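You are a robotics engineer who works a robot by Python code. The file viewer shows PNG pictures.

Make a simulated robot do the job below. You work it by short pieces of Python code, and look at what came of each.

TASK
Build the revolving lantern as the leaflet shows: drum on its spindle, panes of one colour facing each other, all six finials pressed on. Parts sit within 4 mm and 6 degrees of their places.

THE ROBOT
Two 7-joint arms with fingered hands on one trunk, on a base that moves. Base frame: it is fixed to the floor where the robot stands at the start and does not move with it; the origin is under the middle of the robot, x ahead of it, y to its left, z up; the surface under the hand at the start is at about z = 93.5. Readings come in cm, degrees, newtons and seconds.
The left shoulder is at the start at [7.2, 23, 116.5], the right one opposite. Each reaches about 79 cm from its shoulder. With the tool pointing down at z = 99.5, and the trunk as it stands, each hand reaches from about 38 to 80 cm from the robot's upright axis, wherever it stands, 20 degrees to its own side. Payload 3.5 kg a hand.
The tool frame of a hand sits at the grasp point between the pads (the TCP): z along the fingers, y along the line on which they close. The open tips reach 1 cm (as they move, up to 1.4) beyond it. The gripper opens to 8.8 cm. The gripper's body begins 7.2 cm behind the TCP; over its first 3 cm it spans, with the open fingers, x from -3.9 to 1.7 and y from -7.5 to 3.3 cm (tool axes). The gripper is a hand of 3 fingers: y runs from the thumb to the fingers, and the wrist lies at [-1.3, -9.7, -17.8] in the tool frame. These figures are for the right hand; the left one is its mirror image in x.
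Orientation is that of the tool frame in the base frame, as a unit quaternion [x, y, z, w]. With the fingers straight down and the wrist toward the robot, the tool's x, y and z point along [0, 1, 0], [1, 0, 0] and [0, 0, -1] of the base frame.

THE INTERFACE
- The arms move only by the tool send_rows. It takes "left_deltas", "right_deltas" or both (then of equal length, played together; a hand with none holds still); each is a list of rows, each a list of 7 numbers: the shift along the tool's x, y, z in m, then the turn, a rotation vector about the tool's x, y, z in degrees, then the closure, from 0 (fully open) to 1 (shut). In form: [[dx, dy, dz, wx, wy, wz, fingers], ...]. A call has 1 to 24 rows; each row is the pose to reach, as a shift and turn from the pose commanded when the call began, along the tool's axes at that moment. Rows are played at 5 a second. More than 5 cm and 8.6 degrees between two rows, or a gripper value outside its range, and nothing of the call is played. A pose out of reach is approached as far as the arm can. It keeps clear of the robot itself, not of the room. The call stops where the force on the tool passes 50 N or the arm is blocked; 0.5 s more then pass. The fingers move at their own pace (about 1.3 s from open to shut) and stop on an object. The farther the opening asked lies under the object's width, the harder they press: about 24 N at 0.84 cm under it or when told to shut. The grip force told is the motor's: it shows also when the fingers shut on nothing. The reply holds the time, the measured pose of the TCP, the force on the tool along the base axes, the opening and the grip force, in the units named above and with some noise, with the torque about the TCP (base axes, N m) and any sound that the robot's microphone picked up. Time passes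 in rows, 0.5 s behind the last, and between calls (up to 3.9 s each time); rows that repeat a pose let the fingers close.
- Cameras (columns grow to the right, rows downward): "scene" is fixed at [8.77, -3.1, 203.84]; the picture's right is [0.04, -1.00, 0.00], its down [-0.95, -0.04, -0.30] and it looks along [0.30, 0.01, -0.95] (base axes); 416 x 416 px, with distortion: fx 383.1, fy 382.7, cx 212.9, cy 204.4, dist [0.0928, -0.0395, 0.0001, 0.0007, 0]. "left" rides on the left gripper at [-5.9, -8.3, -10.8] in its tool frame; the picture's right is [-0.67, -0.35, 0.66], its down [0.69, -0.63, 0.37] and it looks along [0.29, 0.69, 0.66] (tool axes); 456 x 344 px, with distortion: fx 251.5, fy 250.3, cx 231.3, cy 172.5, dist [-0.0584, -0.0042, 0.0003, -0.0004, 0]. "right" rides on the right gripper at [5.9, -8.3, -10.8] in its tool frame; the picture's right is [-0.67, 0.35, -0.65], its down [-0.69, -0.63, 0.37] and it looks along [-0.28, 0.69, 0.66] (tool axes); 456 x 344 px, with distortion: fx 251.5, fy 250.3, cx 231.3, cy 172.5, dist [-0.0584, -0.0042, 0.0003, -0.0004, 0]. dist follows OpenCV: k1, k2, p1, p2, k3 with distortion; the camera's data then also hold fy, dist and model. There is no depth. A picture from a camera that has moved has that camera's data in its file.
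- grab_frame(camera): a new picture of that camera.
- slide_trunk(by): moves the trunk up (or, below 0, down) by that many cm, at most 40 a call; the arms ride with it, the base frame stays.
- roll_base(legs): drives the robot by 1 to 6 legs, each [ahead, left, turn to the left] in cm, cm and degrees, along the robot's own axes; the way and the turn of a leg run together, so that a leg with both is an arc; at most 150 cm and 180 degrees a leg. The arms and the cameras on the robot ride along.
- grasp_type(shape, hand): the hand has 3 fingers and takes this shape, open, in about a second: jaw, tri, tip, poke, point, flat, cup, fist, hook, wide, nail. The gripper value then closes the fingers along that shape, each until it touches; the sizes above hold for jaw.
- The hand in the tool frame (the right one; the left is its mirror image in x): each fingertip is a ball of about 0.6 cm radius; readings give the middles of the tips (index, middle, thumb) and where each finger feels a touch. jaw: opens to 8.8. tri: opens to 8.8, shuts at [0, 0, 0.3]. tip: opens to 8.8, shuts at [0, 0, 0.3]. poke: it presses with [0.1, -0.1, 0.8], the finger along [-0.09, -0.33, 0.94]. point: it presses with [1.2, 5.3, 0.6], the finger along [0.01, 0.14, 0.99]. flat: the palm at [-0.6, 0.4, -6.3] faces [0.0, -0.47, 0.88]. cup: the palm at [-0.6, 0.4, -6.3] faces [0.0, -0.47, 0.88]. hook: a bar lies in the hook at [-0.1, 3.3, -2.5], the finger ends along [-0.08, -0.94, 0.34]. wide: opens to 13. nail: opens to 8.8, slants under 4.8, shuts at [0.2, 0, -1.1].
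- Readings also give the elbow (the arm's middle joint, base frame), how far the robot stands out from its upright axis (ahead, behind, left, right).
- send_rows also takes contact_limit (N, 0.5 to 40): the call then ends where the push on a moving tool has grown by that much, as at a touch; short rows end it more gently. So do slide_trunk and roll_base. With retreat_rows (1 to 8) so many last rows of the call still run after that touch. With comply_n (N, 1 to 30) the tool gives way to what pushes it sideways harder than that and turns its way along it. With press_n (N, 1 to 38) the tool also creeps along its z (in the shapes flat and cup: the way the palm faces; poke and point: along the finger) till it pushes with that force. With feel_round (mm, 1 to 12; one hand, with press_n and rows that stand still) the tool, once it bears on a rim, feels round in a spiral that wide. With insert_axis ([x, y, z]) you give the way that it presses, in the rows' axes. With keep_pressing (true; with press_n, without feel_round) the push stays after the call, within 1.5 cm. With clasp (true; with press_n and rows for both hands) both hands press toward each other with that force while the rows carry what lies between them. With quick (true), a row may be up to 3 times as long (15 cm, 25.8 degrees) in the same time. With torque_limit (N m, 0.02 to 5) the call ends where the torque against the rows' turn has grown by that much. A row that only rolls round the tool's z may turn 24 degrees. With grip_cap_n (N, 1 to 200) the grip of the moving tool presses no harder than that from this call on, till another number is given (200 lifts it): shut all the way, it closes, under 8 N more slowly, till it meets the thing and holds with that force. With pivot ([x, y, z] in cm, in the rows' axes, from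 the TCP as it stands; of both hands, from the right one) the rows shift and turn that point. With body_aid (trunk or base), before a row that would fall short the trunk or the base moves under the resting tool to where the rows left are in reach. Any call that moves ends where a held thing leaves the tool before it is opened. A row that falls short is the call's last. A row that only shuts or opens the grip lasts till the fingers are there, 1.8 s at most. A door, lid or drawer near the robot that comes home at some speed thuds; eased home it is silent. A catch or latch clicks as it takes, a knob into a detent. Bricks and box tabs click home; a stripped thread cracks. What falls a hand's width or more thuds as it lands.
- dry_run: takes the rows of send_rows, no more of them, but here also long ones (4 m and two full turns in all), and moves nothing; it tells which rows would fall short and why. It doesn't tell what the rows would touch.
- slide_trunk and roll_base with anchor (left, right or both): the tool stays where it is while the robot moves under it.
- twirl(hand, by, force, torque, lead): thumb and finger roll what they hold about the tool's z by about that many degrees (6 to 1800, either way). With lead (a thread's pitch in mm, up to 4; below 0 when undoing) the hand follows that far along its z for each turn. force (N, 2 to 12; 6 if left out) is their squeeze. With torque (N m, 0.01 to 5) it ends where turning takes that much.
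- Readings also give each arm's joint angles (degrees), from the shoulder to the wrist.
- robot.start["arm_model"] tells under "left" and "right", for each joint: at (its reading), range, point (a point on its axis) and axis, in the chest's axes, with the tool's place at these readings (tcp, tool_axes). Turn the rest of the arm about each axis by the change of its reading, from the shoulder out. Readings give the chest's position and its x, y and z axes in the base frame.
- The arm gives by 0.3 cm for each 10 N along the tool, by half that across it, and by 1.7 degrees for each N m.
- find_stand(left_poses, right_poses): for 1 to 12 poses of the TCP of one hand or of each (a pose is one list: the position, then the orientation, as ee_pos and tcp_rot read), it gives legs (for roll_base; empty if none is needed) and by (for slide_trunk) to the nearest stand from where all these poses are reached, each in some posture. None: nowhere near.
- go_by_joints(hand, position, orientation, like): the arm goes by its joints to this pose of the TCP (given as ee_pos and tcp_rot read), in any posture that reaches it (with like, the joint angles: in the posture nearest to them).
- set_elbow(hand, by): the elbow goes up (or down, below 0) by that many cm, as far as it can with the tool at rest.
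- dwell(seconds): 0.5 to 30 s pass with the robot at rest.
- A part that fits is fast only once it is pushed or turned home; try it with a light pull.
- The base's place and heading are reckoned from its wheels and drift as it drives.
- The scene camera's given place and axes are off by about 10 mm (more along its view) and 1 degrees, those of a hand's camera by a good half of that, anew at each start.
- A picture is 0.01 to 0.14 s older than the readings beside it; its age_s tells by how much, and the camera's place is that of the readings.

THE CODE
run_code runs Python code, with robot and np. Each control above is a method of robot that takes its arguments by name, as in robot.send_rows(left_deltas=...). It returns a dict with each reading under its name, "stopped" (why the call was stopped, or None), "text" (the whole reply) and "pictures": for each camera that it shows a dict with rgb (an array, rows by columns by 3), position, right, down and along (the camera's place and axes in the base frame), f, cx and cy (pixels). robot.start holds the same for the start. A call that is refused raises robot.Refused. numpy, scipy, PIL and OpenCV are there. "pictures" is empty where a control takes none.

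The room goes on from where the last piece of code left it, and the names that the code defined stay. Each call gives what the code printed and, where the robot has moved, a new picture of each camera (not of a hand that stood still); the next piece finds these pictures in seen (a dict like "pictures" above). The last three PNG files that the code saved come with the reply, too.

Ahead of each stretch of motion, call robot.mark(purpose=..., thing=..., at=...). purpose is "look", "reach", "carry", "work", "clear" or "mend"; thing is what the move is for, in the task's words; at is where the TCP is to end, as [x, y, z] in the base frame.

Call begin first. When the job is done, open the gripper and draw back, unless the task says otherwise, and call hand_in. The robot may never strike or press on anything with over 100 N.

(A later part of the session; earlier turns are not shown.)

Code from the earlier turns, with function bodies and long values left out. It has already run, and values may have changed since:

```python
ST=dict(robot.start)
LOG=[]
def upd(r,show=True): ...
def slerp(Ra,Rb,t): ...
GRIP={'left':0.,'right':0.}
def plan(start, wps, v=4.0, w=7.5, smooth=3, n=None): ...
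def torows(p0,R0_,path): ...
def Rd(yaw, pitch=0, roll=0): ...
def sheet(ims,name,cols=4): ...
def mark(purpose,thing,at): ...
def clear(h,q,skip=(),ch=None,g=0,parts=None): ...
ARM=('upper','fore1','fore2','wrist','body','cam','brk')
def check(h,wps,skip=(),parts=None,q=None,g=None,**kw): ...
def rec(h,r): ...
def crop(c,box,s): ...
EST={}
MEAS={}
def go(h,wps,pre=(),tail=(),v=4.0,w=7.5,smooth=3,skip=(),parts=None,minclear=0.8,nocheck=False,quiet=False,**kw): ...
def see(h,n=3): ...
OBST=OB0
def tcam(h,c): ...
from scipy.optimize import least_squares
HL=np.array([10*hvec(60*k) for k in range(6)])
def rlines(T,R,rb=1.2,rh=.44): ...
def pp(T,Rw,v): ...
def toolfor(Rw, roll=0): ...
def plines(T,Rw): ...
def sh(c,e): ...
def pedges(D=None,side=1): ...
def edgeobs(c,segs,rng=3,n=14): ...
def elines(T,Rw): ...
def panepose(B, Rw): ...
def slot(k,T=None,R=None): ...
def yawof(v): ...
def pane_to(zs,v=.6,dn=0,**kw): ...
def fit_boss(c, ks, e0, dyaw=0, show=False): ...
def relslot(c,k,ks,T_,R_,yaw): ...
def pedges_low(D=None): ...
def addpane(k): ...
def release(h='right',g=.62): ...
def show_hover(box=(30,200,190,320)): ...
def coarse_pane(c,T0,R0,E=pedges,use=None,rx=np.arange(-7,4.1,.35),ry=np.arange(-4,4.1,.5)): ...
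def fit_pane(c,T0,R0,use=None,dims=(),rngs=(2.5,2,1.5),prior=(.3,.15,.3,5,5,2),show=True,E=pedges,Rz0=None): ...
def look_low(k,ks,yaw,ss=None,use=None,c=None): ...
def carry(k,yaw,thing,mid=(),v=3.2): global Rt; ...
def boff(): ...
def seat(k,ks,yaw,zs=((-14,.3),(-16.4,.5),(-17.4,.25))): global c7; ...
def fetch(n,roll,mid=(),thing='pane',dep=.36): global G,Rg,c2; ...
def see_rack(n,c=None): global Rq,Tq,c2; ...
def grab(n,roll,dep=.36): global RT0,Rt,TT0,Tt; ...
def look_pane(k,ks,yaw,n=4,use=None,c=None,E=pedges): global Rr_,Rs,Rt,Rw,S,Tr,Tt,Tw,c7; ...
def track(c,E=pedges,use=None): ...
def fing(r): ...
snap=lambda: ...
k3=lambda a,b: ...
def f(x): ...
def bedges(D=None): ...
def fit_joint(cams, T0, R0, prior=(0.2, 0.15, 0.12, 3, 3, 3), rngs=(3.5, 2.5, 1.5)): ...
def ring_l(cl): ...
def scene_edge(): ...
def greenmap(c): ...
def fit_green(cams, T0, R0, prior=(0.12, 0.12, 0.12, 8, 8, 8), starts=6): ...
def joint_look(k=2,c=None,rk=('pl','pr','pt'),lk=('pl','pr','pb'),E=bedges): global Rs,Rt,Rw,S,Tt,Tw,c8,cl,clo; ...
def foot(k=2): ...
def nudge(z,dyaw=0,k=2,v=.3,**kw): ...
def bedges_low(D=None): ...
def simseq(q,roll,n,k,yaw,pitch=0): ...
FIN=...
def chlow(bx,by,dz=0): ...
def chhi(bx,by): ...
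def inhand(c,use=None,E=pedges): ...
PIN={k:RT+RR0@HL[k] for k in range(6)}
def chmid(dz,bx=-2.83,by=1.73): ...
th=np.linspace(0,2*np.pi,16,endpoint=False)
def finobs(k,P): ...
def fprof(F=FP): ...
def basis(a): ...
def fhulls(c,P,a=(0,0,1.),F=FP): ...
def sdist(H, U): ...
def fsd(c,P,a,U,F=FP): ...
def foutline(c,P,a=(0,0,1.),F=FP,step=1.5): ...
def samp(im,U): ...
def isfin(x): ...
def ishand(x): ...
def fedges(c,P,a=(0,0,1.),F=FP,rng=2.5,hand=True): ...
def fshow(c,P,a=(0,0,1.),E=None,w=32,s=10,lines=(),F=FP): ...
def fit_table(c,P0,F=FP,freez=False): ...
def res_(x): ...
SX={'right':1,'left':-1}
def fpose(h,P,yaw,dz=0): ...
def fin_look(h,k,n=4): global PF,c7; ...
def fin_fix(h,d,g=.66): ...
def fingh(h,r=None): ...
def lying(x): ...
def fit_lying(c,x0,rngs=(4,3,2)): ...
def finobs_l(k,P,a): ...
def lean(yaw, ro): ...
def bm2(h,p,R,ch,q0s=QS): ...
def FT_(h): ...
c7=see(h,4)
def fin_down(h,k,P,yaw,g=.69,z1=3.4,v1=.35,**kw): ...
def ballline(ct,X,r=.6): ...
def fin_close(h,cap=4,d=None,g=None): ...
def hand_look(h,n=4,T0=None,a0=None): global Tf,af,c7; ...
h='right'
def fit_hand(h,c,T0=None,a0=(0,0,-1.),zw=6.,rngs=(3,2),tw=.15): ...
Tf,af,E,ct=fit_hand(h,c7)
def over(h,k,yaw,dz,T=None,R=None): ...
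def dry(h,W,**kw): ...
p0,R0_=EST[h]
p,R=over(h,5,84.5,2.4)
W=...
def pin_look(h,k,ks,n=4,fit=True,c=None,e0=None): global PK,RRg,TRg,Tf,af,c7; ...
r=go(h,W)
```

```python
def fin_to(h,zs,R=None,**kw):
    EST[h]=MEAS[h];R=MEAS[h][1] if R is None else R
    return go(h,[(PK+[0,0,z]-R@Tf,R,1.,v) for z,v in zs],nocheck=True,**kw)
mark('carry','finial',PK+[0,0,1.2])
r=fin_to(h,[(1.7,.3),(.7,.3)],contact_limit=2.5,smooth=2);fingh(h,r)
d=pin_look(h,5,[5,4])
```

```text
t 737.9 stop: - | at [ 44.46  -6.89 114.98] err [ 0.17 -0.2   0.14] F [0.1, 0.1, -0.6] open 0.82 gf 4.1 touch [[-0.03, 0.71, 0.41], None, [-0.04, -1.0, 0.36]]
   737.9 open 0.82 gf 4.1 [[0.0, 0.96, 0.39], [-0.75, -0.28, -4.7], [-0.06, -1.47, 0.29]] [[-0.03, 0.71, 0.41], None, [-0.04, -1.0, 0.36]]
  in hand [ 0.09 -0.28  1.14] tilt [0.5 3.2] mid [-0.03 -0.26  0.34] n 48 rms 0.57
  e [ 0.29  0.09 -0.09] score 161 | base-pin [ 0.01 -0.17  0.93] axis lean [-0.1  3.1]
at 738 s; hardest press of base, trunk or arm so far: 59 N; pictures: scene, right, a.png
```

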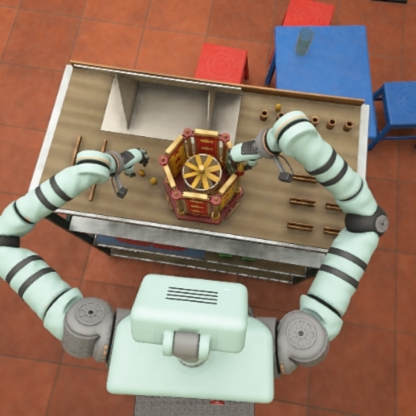

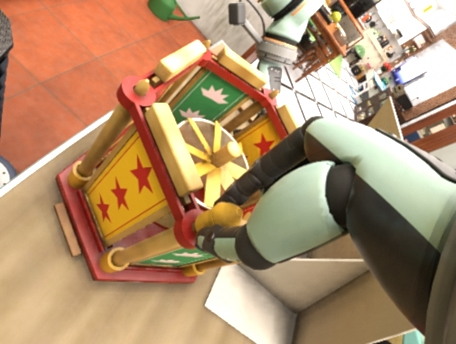

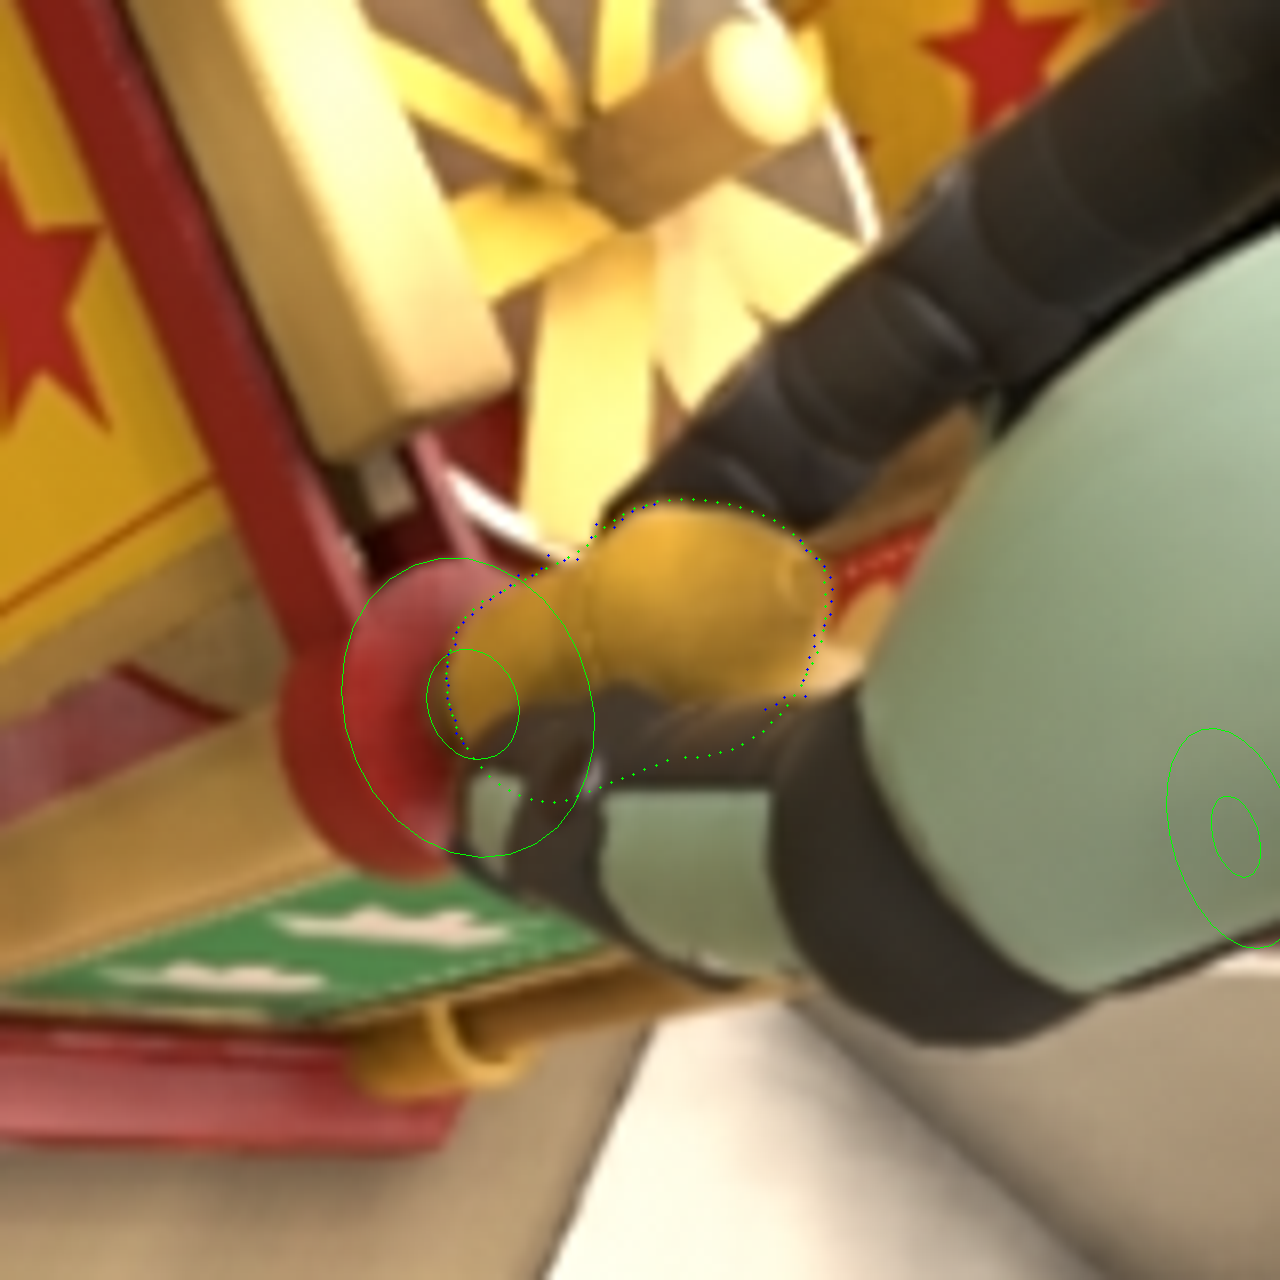

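```python
mark('work','finial',PK+[0,0,1.1])
r=fin_to(h,[(.6,.15),(-.05,.15)],contact_limit=2.5,smooth=1,tail=(1.,1.));fingh(h,r);print(r['right_mean force'] if 'right_mean force' in r else None)
d=pin_look(h,5,[5,4])
```

```text
t 739.8 stop: stopped in row 7 (right hand): the force on the tool changed by as much as  | at [ 44.22  -6.62 114.2 ] err [-0.22  0.1   0.2 ] F [0.9, -0.3, 0.2] open 0.84 gf 4.0 touch [[0.04, 0.7, 0.41], None, [-0.04, -1.02, 0.35]]
  | heard: snap
   739.8 open 0.84 gf 4.0 [[0.0, 0.96, 0.39], [-0.75, -0.28, -4.7], [-0.06, -1.47, 0.29]] [[0.04, 0.7, 0.41], None, [-0.04, -1.02, 0.35]]
None
  in hand [ 0.11 -0.28  1.09] tilt [-0.5  1.8] mid [-0.03 -0.26  0.34] n 46 rms 0.60
  e [ 0.13  0.17 -0.07] score 126 | base-pin [-0.09  0.02  0.17] axis lean [0.7 1.6]
at 740 s; hardest press of base, trunk or arm so far: 59 N; pictures: scene, right, a.png
```

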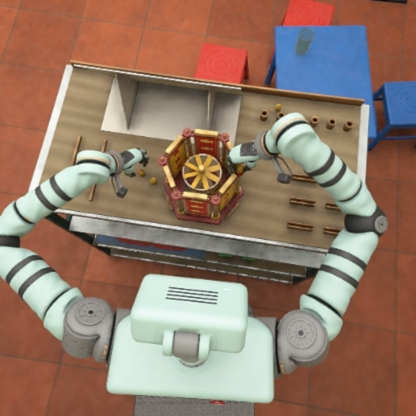

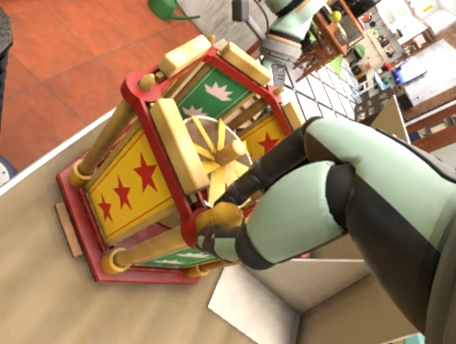

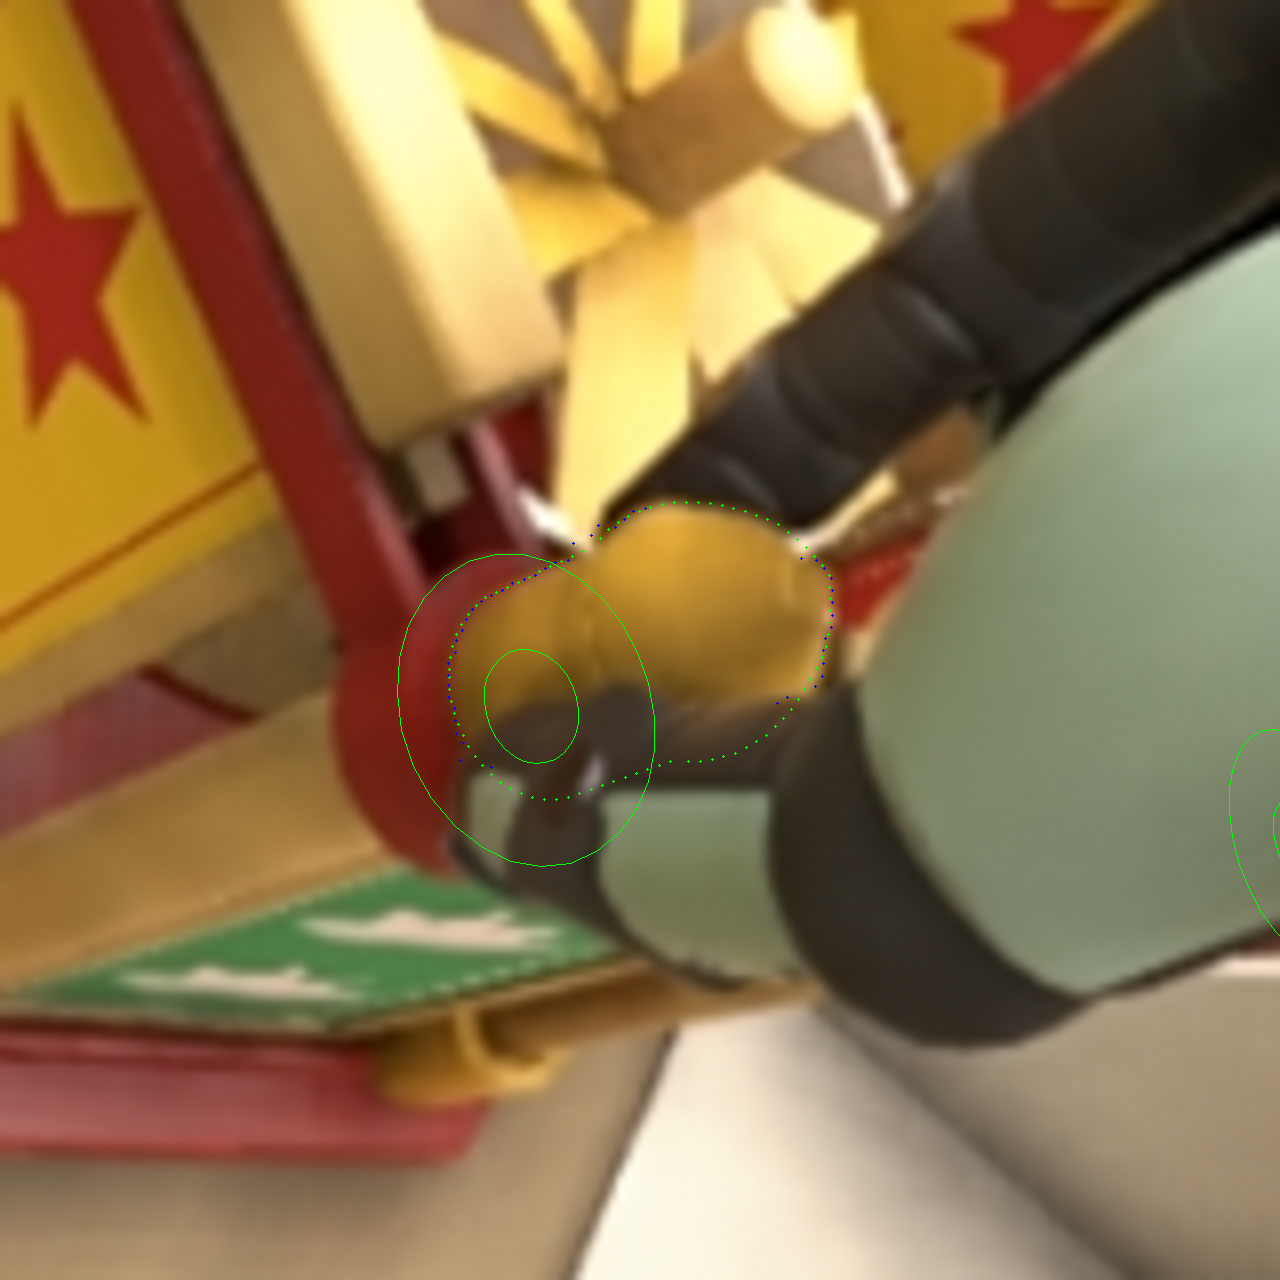

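```python
print(LOG[-1]['text'][-700:] if 'snap' in LOG[-1]['text'] else [l['text'][-600:] for l in LOG[-4:] if 'snap' in l.get('text','')])
print([(l['time'],[x for x in l['text'].split('\n') if 'heard' in x]) for l in LOG if 'heard' in l.get('text','')])
def pull(h,dz=.3,lim=2.5):
    p,R=MEAS[h];mark('work','finial',p+[0,0,dz]);u=R.T@[0,0,dz/100]
    r=upd(robot.send_rows(**{h+'_deltas':[[float(x) for x in np.r_[u*s,0,0,0,1]] for s in(.5,1,1,1)]},contact_limit=lim));MEAS[h]=rec(h,r);EST[h]=(EST[h][0]+[0,0,dz],EST[h][1]) if not r['stopped'] else MEAS[h]
    print(' pull: rose',(MEAS[h][0]-p).round(2),'stop',(r['stopped'] or '-')[:60],'F',r[h+'_force'],'mean',r.get(h+'_mean force'),[x for x in r['text'].split('\n') if 'heard' in x]);fingh(h,r);return r
r=pull(h)
d=pin_look(h,5,[5,4])
```

```text
[0.04, 0.7, 0.41], -, [-0.04, -1.02, 0.35]]
right_joint angles: [85.9, 50.7, -34.5, 96.1, 140.1, -108.0, 17.0]
right_elbow: [30.86, -36.42, 116.12]
right joints allow a turn about the tool's z of: [160.0, -30.0]
trunk travel left (down, up): [-21.9, 23.6]
robot x, y, heading: [-2.83, 1.73, -0.3]
stands out: [56.3, 25.0, 55.3, 45.5]
chest position: [-1.24, 1.91, 114.13]
chest axes: [[0.9885, -0.0045, -0.151], [0.0044, 1.0, -0.0005], [0.151, -0.0002, 0.9885]]
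heard: snap
hardest press of base, trunk or arm so far: 59 N
stops so far: 1
stopped in row 7 (right hand): the force on the tool changed by as much as was asked; the commanded pose now lies on the row's line, as far along as the tool got
[(739.8, ['heard: snap'])]
 pull: rose [ 0.02 -0.01  0.38] stop - F [0.9, 0.3, -0.8] mean [0.07, 0.17, -1.08] []
   740.7 open 0.84 gf 4.2 [[0.0, 0.96, 0.39], [-0.75, -0.28, -4.7], [-0.06, -1.47, 0.29]] [[-0.01, 0.72, 0.44], None, [-0.04, -1.0, 0.26]]
  in hand [ 0.13 -0.3   1.1 ] tilt [-0.3  1.6] mid [-0.03 -0.26  0.34] n 47 rms 0.57
  e [ 0.01  0.41 -0.13] score 148 | base-pin [ 0.04 -0.25  0.62] axis lean [0.5 1.4]
at 741 s; hardest press of base, trunk or arm so far: 59 N; pictures: scene, a.png
```

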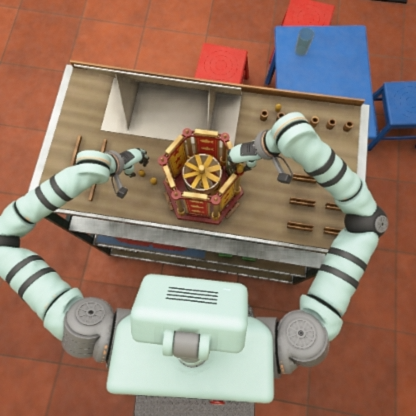

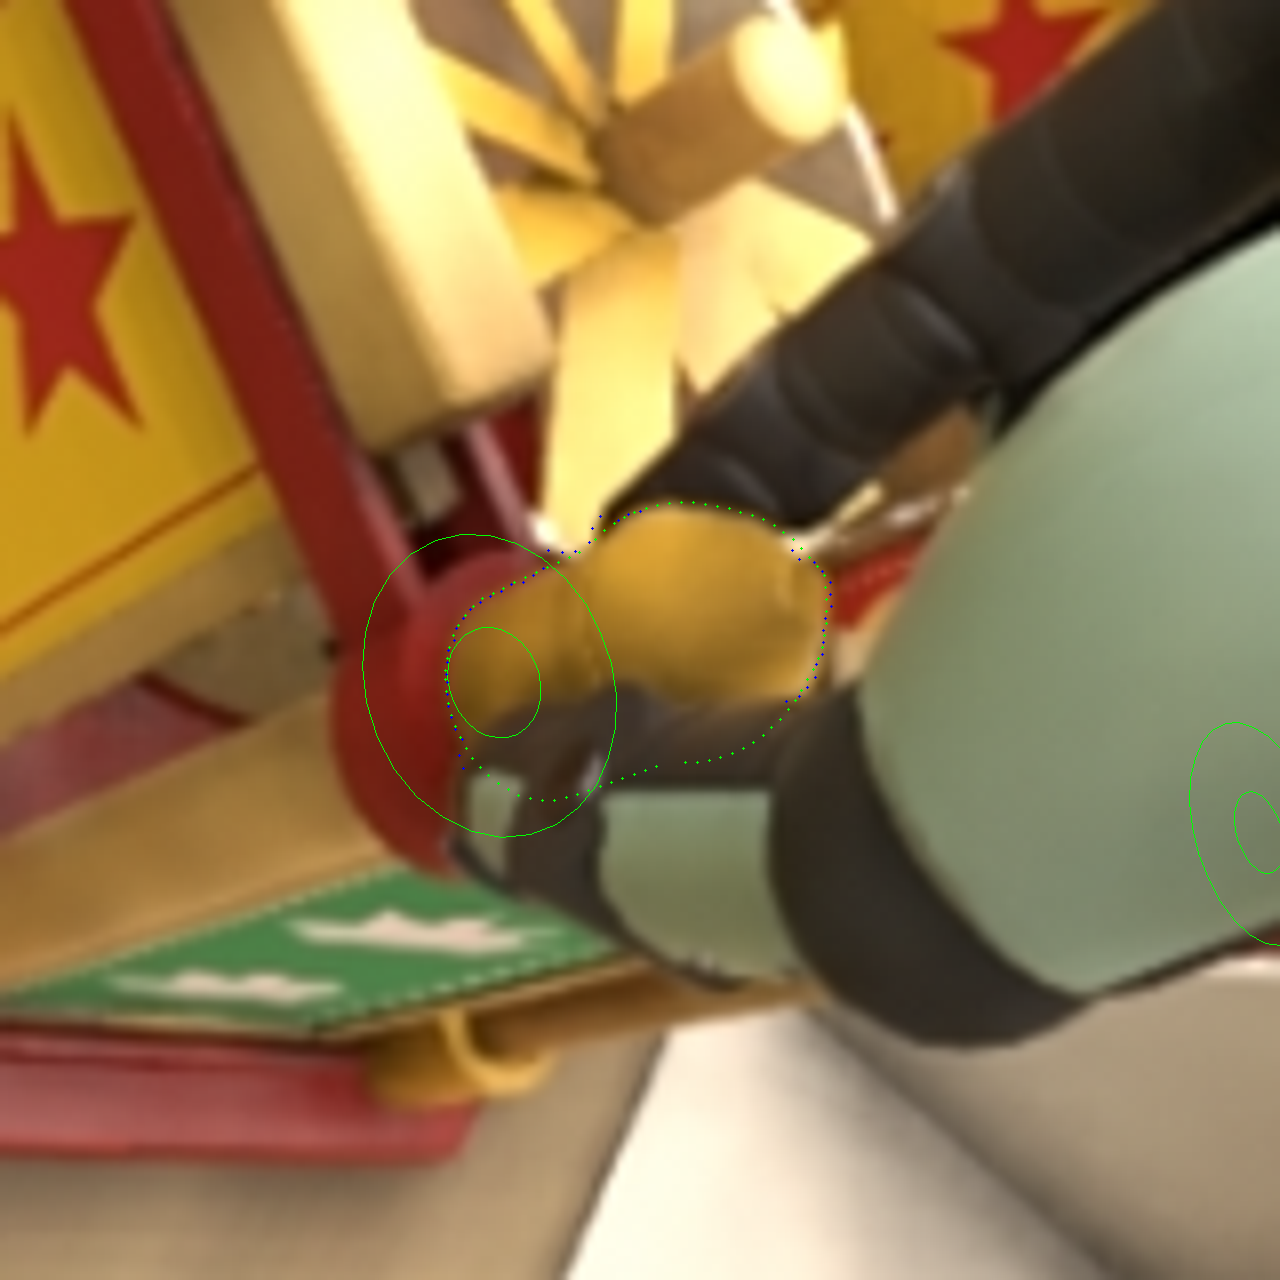

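```python
cpull=c7
p,R=MEAS[h];mark('work','finial',p-[0,0,.6]);u=R.T@[0,0,-.01]
r=upd(robot.send_rows(right_deltas=[[float(x) for x in np.r_[u*s,0,0,0,1]] for s in(.15,.3,.4,.48,.56,.64,.72,.72,.72,.72)],contact_limit=9,grip_cap_n=9));MEAS[h]=EST[h]=rec(h,r)
print(MEAS[h][0],r['stopped'],r['right_force'],r.get('right_mean force'),[x for x in r['text'].split('\n') if 'heard' in x]);fingh(h,r)
d=pin_look(h,5,[5,4])
sheet([crop(cpull,(40,60,280,300),4),crop(c7,(40,60,280,300),4)],'b.png',2)
```

```text
[ 44.34  -6.64 114.06] None [0.1, 1.1, 7.1] [0.06, -0.18, 6.29] []
   742.9 open 0.77 gf 9.4 [[0.0, 0.96, 0.39], [-0.77, -0.25, -4.8], [0.07, -1.3, 0.33]] [[0.0, 0.69, 0.47], None, [0.08, -0.98, 0.31]]
  in hand [ 0.12 -0.21  0.99] tilt [-0.9  2.4] mid [ 0.04 -0.17  0.36] n 42 rms 0.50
  e [ 0.23  0.21 -0.05] score 128 | base-pin [-0.07  0.03  0.12] axis lean [1.2 2.1]
at 743 s; hardest press of base, trunk or arm so far: 59 N; pictures: scene, right, a.png, b.png
```

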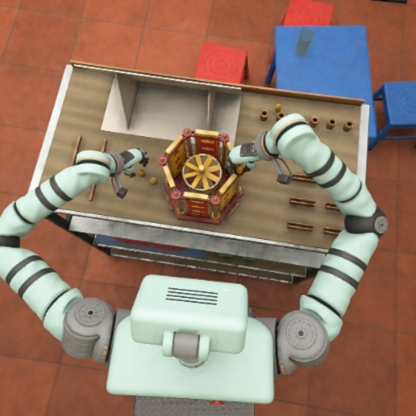

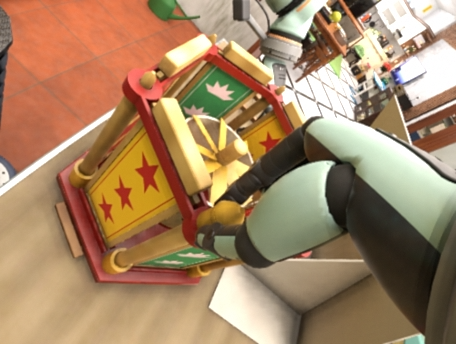

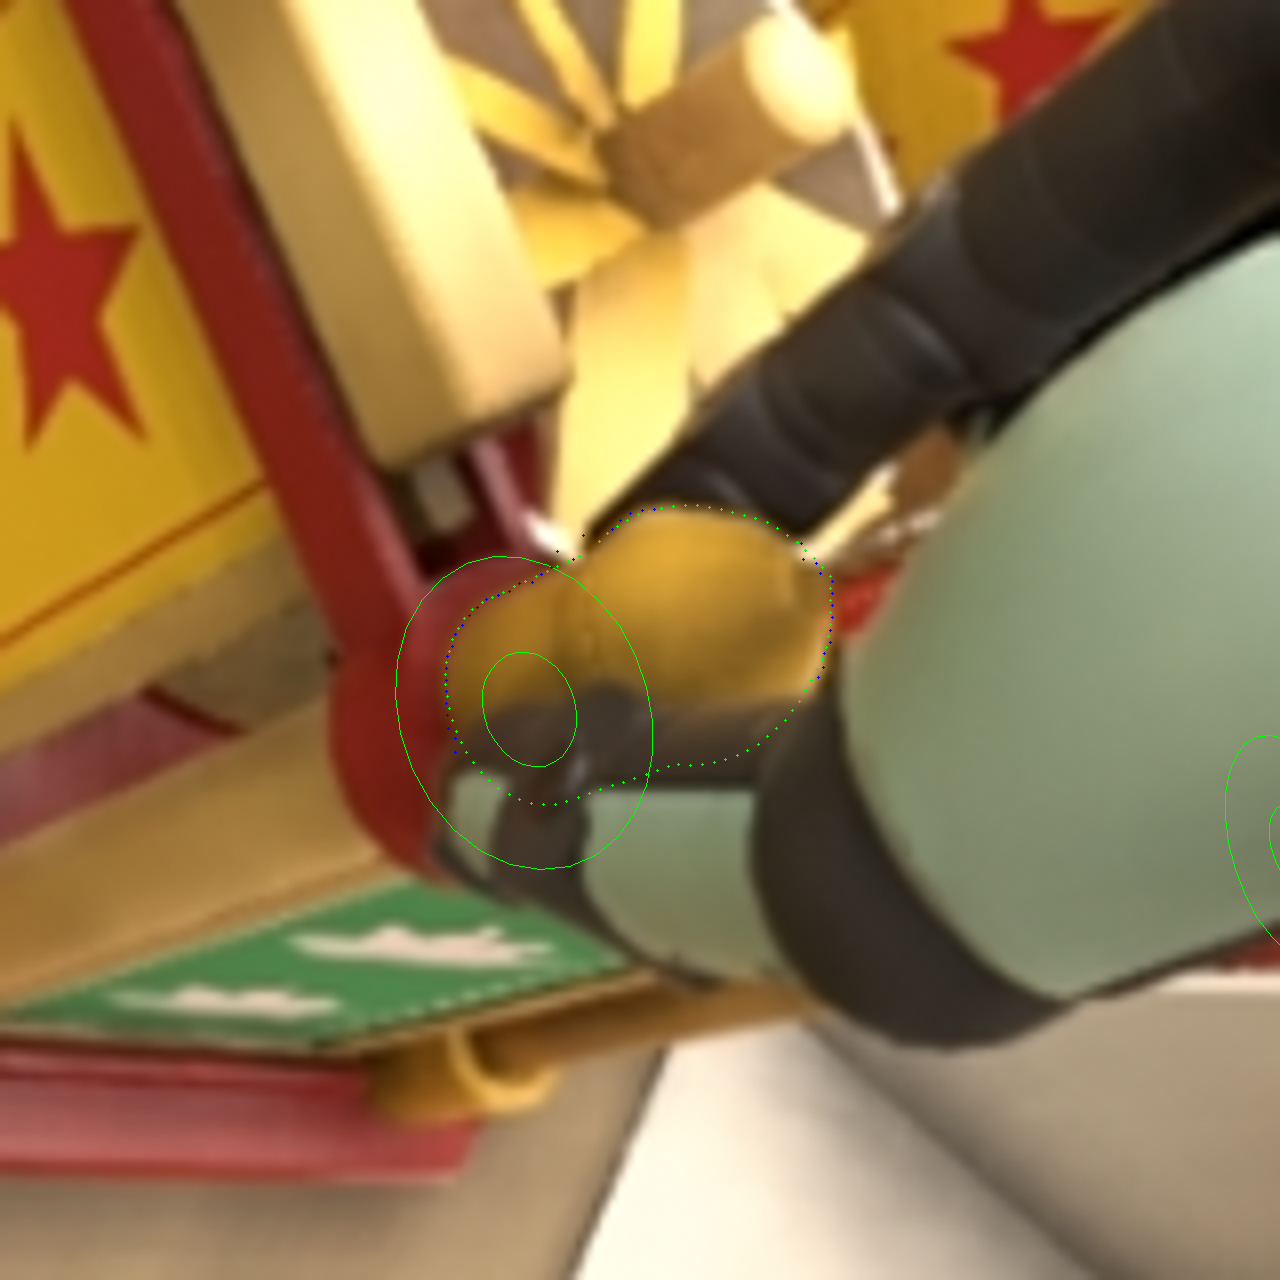

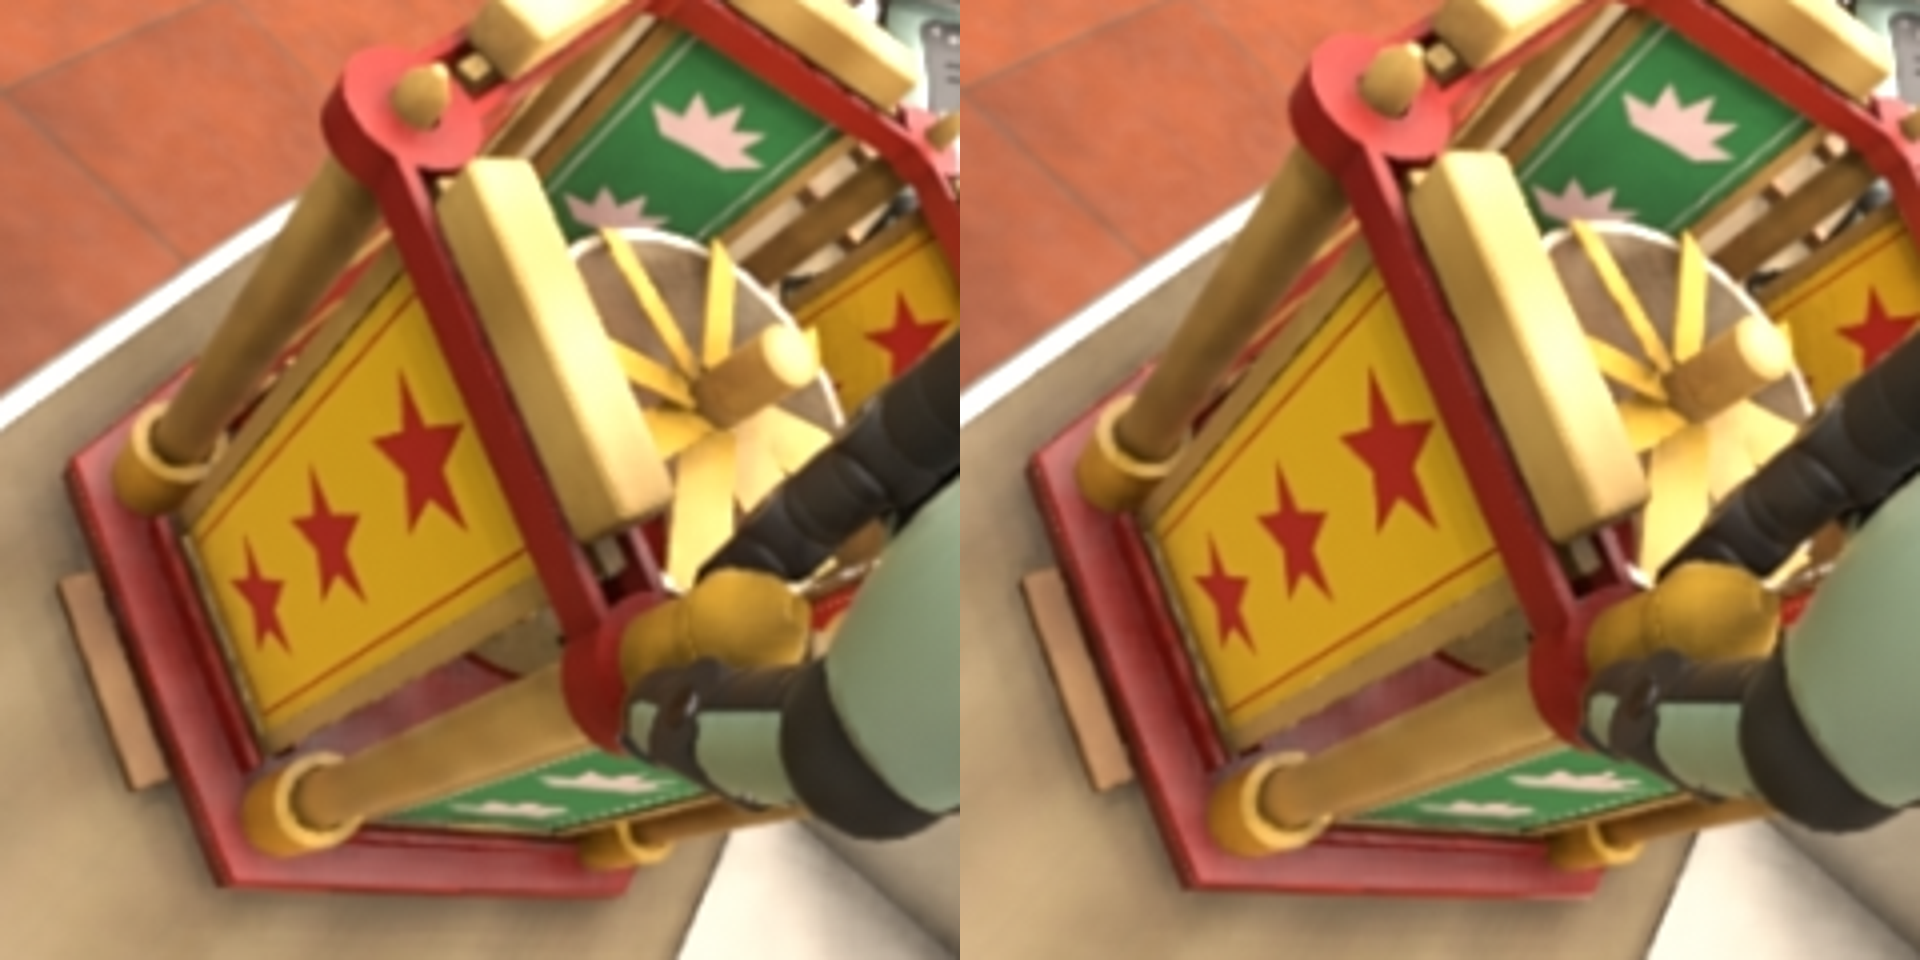

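```python
def let_go(h,g=.68):
    p,R=EST[h];mark('clear','finial',p+[0,0,4])
    r=go(h,[(p+[0,0,.2],R,g)],tail=(g,),nocheck=True,smooth=1,grip_cap_n=4);ft=r[h+'_fingertips'];assert ft[0][1]-ft[2][1]>3.3,ft;return r
def addfin(k): finobs('p%d'%k,PIN[k]) if False else OBST.__setitem__('F%d'%k,np.array([[PIN[k][0]+r*np.cos(t),PIN[k][1]+r*np.sin(t),113+z] for t in th[::2] for r,z in((.8,.5),(.9,1.7),(.1,3.1))]))
r=let_go(h);addfin(5)
p0,R0_=EST[h];p,R=fpose(h,FIN[2],62,4.2)
W=[(p0+[0,0,3.6],R0_,.68,1.5),(p0+[5,-5,4.5],slerp(R0_,R,.3),.68),(p+[-3,2,6],R,.68),(p,R,.68,2.)]
mark('reach','finial',p)
r=go(h,W,skip=('F5','q5','ring','p4','p5'))
c7=see(h,4);A2=fit_table(c7,FIN[2]);print(A2[0],A2[2],MEAS[h][0],EST[h][0]);fshow(c7,A2[0],E=A2[1],w=50).save('a.png')
```

```text
t 743.8 stop: - | at [ 44.18  -6.51 113.94] err [-0.16  0.13 -0.32] F [0.6, -0.7, 0.0] open 1.21 gf 0.1 touch None
Traceback (most recent call last):
  File "code414", line 5, in <module>
    r=let_go(h);addfin(5)
  File "code414", line 3, in let_go
    r=go(h,[(p+[0,0,.2],R,g)],tail=(g,),nocheck=True,smooth=1,grip_cap_n=4);ft=r[h+'_fingertips'];assert ft[0][1]-ft[2][1]>3.3,ft;return r
                                                                                                         ^^^^^^^^^^^^^^^^^^^^^
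AssertionError: [[0.02, 1.4, 0.41], [-0.77, -0.25, -4.8], [0.02, -1.72, 0.29]]
at 744 s; hardest press of base, trunk or arm so far: 59 N; pictures: scene, right
```

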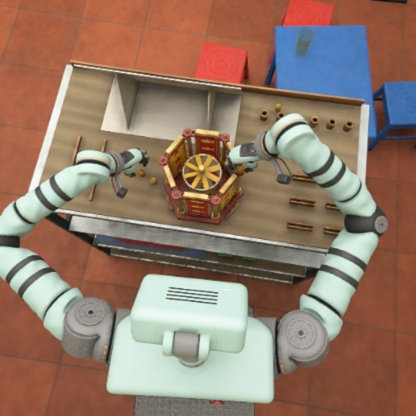

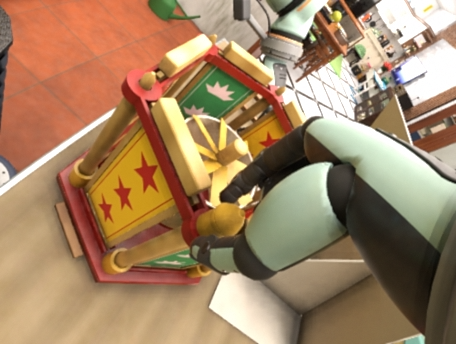

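```python
def let_go(h,g=.68):
    p,R=EST[h];mark('clear','finial',p+[0,0,4])
    r=go(h,[(p+[0,0,.1],R,g)],tail=(g,),nocheck=True,smooth=1,grip_cap_n=12);return r
addfin(5)
p0,R0_=EST[h];p,R=fpose(h,FIN[2],62,4.2)
W=[(p0+[0,0,3.6],R0_,.68,1.5),(p0+[5,-5,4.5],slerp(R0_,R,.3),.68),(p+[-3,2,6],R,.68),(p,R,.68,2.)]
mark('reach','finial',p)
r=go(h,W,skip=('F5','q5','ring','p4','p5'))
c7=see(h,4);A2=fit_table(c7,FIN[2]);print(A2[0],A2[2],MEAS[h][0],EST[h][0]);fshow(c7,A2[0],E=A2[1],w=50).save('a.png')
```

```text
plan 15 rows, clear (np.float64(2.0), 'fing2', 'f2') margin 20 dq 7
 t 748.2 stop: - | at [ 64.86 -23.71  99.88] err [ 0.01 -0.15  0.08] F [-0.8, -0.1, 0.1] open 3.03 gf 0.0 touch None
[ 64.71 -23.7   94.45] 0.42777340926918084 [ 64.86 -23.71  99.88] [ 64.86 -23.61  99.83]
at 748 s; hardest press of base, trunk or arm so far: 59 N; pictures: scene, right, a.png
```

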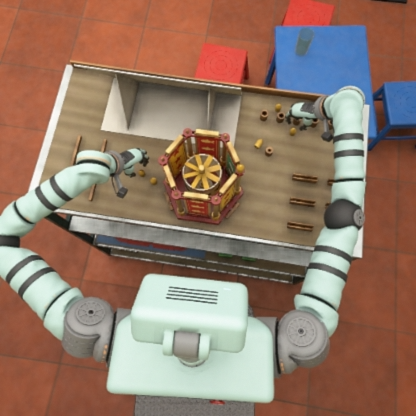

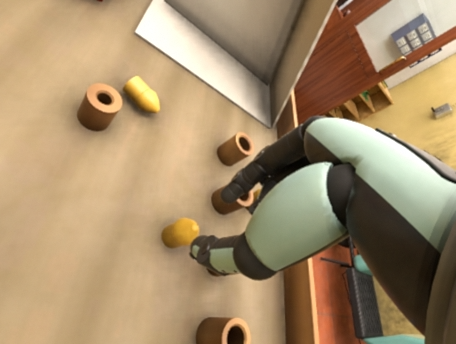

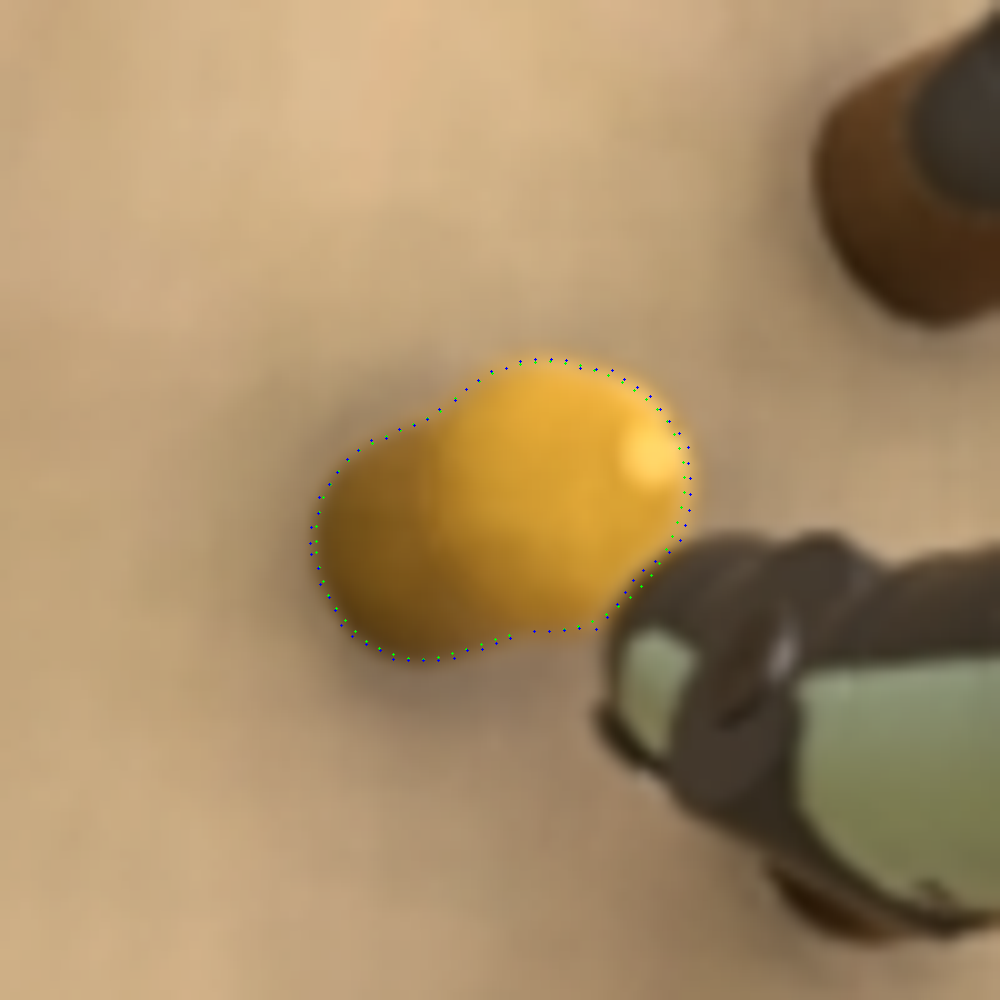

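```python
def FT_(h): return np.array([.08*SX[h],-.12,1.15])
FIN[2]=A2[0]
r=fin_down(h,2,A2[0],62,g=.68,v1=1.,contact_limit=3,minclear=.5)
d=fin_look(h,2);print(fit_table(c7,PF,freez=True)[0]-PF)
```

```text
plan 8 rows, clear (np.float64(0.6), 'fing', 'c1') margin 31 dq 3
 t 750.5 stop: - | at [ 64.84 -23.5   95.55] err [-0.    0.13 -0.05] F [0.4, -0.4, 0.0] open 3.03 gf 0.1 touch None
  finial [ 64.69 -23.67  94.45] n 66 rms 0.41 in tool [ 0.05 -0.22  1.1 ] off [-0.03 -0.1  -0.05] tilt [0. 0.] [[-0.05, 2.12, 0.27], [-0.85, -0.31, -3.96], [0.02, -2.11, 0.19]]
[-0.1  -0.05  0.13]
at 751 s; hardest press of base, trunk or arm so far: 59 N; pictures: scene, right, a.png
```

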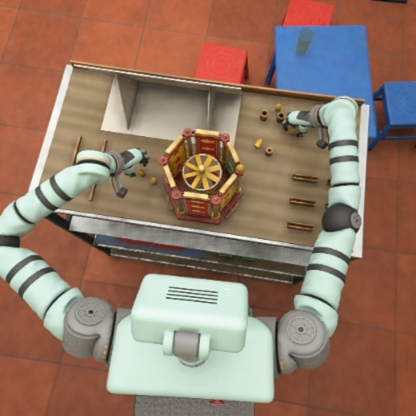

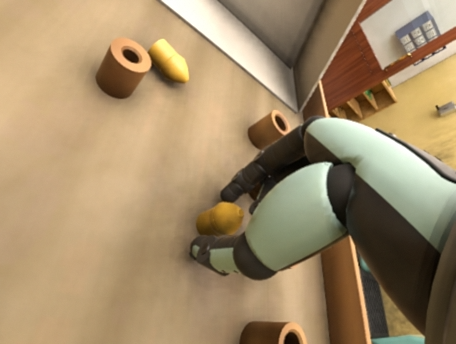

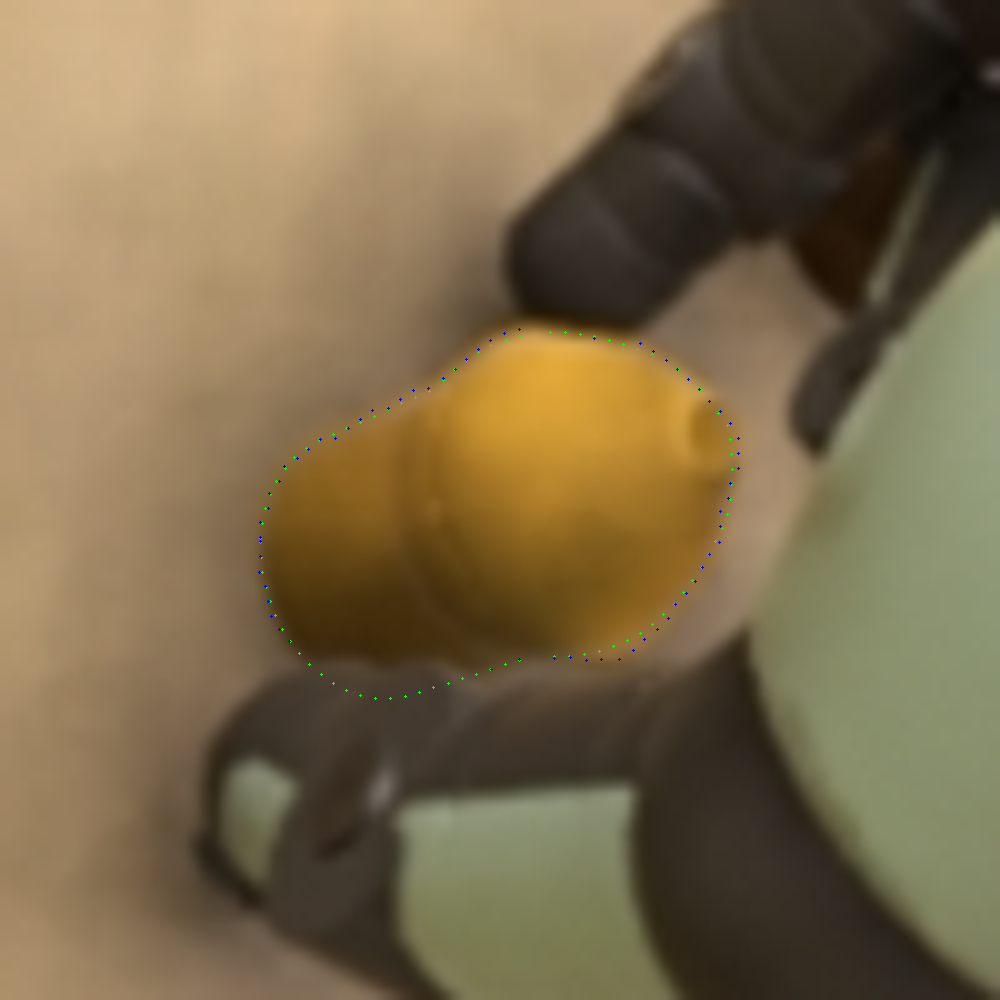

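```python
r=fin_close(h,4)
hand_look(h,T0=[.07,-.22,1.08])
OBST.pop('f2')
p0,R0_=EST[h];p,R=over(h,4,24.5,2.3)
W=[(p0+[0,0,.8],R0_,1.,.3),(p0+[-.5,.3,4],R0_,1.,1.3),(p0+[-7,2,12],slerp(R0_,R,.3),1.,3.),(np.r_[p[:2]+[5,-10],120.],slerp(R0_,R,.8),1.,3.),(p+[0,-1,2.2],R,1.,2.5),(p,R,1.,.9)]
q,_,_=check(h,W,skip=('c1','c2'));dry(h,W);print(clear(h,q,parts=ARM))
```

```text
752.2 open 1.14 gf 3.7 [[0.12, 1.01, 0.46], [-0.66, -0.29, -4.49], [-0.07, -1.45, 0.34]] [[-0.04, 0.65, 0.31], None, [-0.09, -0.96, 0.27]]
None [-0.4, -0.1, 0.0] [ 64.83 -23.5   95.56]
  in hand [-0.02 -0.21  1.06] tilt [-0.1 -0.2] mid [ 0.02 -0.22  0.4 ] n 37 rms 0.30
check right rows 25 ikerr 0.02 margin 21 dq 10 clear (np.float64(1.0), 'fing2', 'q4') q [ 112.   56.  -57.  123.  121. -107.  105.] elbow [ 29. -34. 128.]
every row is in reach
right fingertips at the last pose, as now bent (base frame): [[36.7, -0.7, 115.9], [35.9, -2.0, 120.8], [34.5, -1.8, 116.0]]
(np.float64(7.3), 'body', 'q4')
at 752 s; hardest press of base, trunk or arm so far: 59 N; pictures: scene, right, a.png
```

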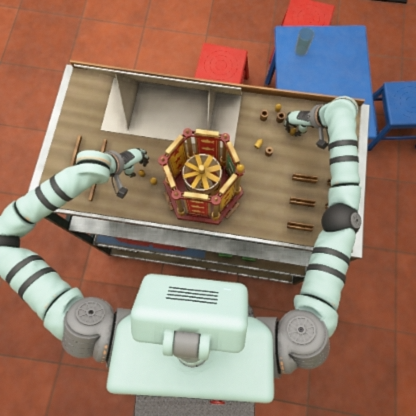

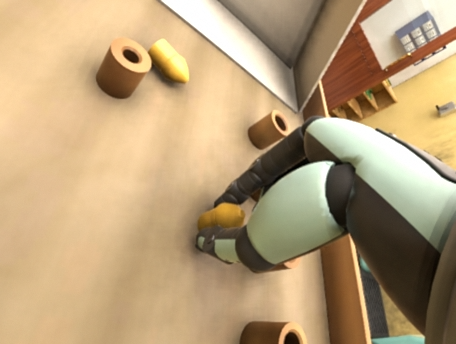

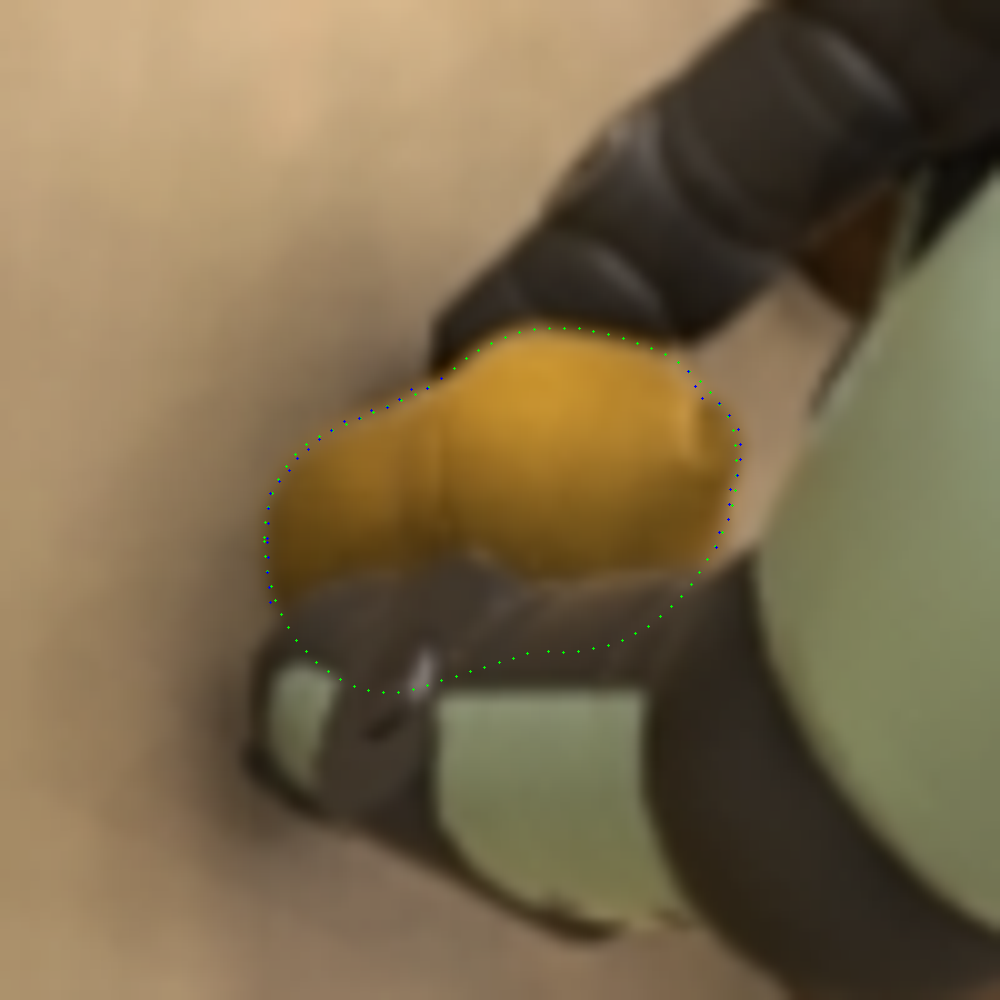

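```python
mark('carry','finial',p)
T0=Tf.copy()
r=go(h,W[:2],skip=('c1','c2'));fingh(h,r);hand_look(h,T0=Tf);assert np.linalg.norm(Tf-T0)<.2
p,R=over(h,4,24.5,2.3);W[-1]=(p,R,1.,.9)
r=go(h,W[2:],skip=('c1','c2'));fingh(h,r)
d=pin_look(h,4,[4,3])
```

```text
plan 8 rows, clear (np.float64(3.5), 'thumb', 'c3') margin 31 dq 4
 t 754.2 stop: - | at [ 64.55 -23.13  99.53] err [ 0.21  0.15 -0.05] F [0.2, -0.3, 0.0] open 1.26 gf 4.0 touch [[0.07, 0.7, 0.37], None, [0.07, -1.03, 0.22]]
   754.2 open 1.26 gf 4.0 [[0.08, 1.11, 0.4], [-0.67, -0.34, -4.61], [0.03, -1.48, 0.24]] [[0.07, 0.7, 0.37], None, [0.07, -1.03, 0.22]]
  in hand [ 0.01 -0.22  1.09] tilt [-1.1  2.1] mid [ 0.06 -0.18  0.32] n 38 rms 0.23
plan 21 rows, clear (np.float64(1.1), 'fing2', 'q4') margin 21 dq 10
 t 759.4 stop: - | at [ 35.73  -1.36 116.47] err [-0.38 -0.18  0.07] F [0.4, -1.6, -0.3] open 1.17 gf 4.2 touch [[0.06, 0.76, 0.32], None, [-0.11, -0.98, 0.28]]
   759.4 open 1.17 gf 4.2 [[0.16, 1.06, 0.41], [-0.67, -0.34, -4.61], [0.04, -1.44, 0.11]] [[0.06, 0.76, 0.32], None, [-0.11, -0.98, 0.28]]
  in hand [-0.03 -0.19  1.05] tilt [-1.   0.9] mid [ 0.1  -0.19  0.26] n 30 rms 0.55
  e [-0.01  0.19  0.06] score 177 | base-pin [-0.33 -0.38  2.35] axis lean [ 1.3 -0.8]
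at 759 s; hardest press of base, trunk or arm so far: 59 N; pictures: scene, right, a.png
```

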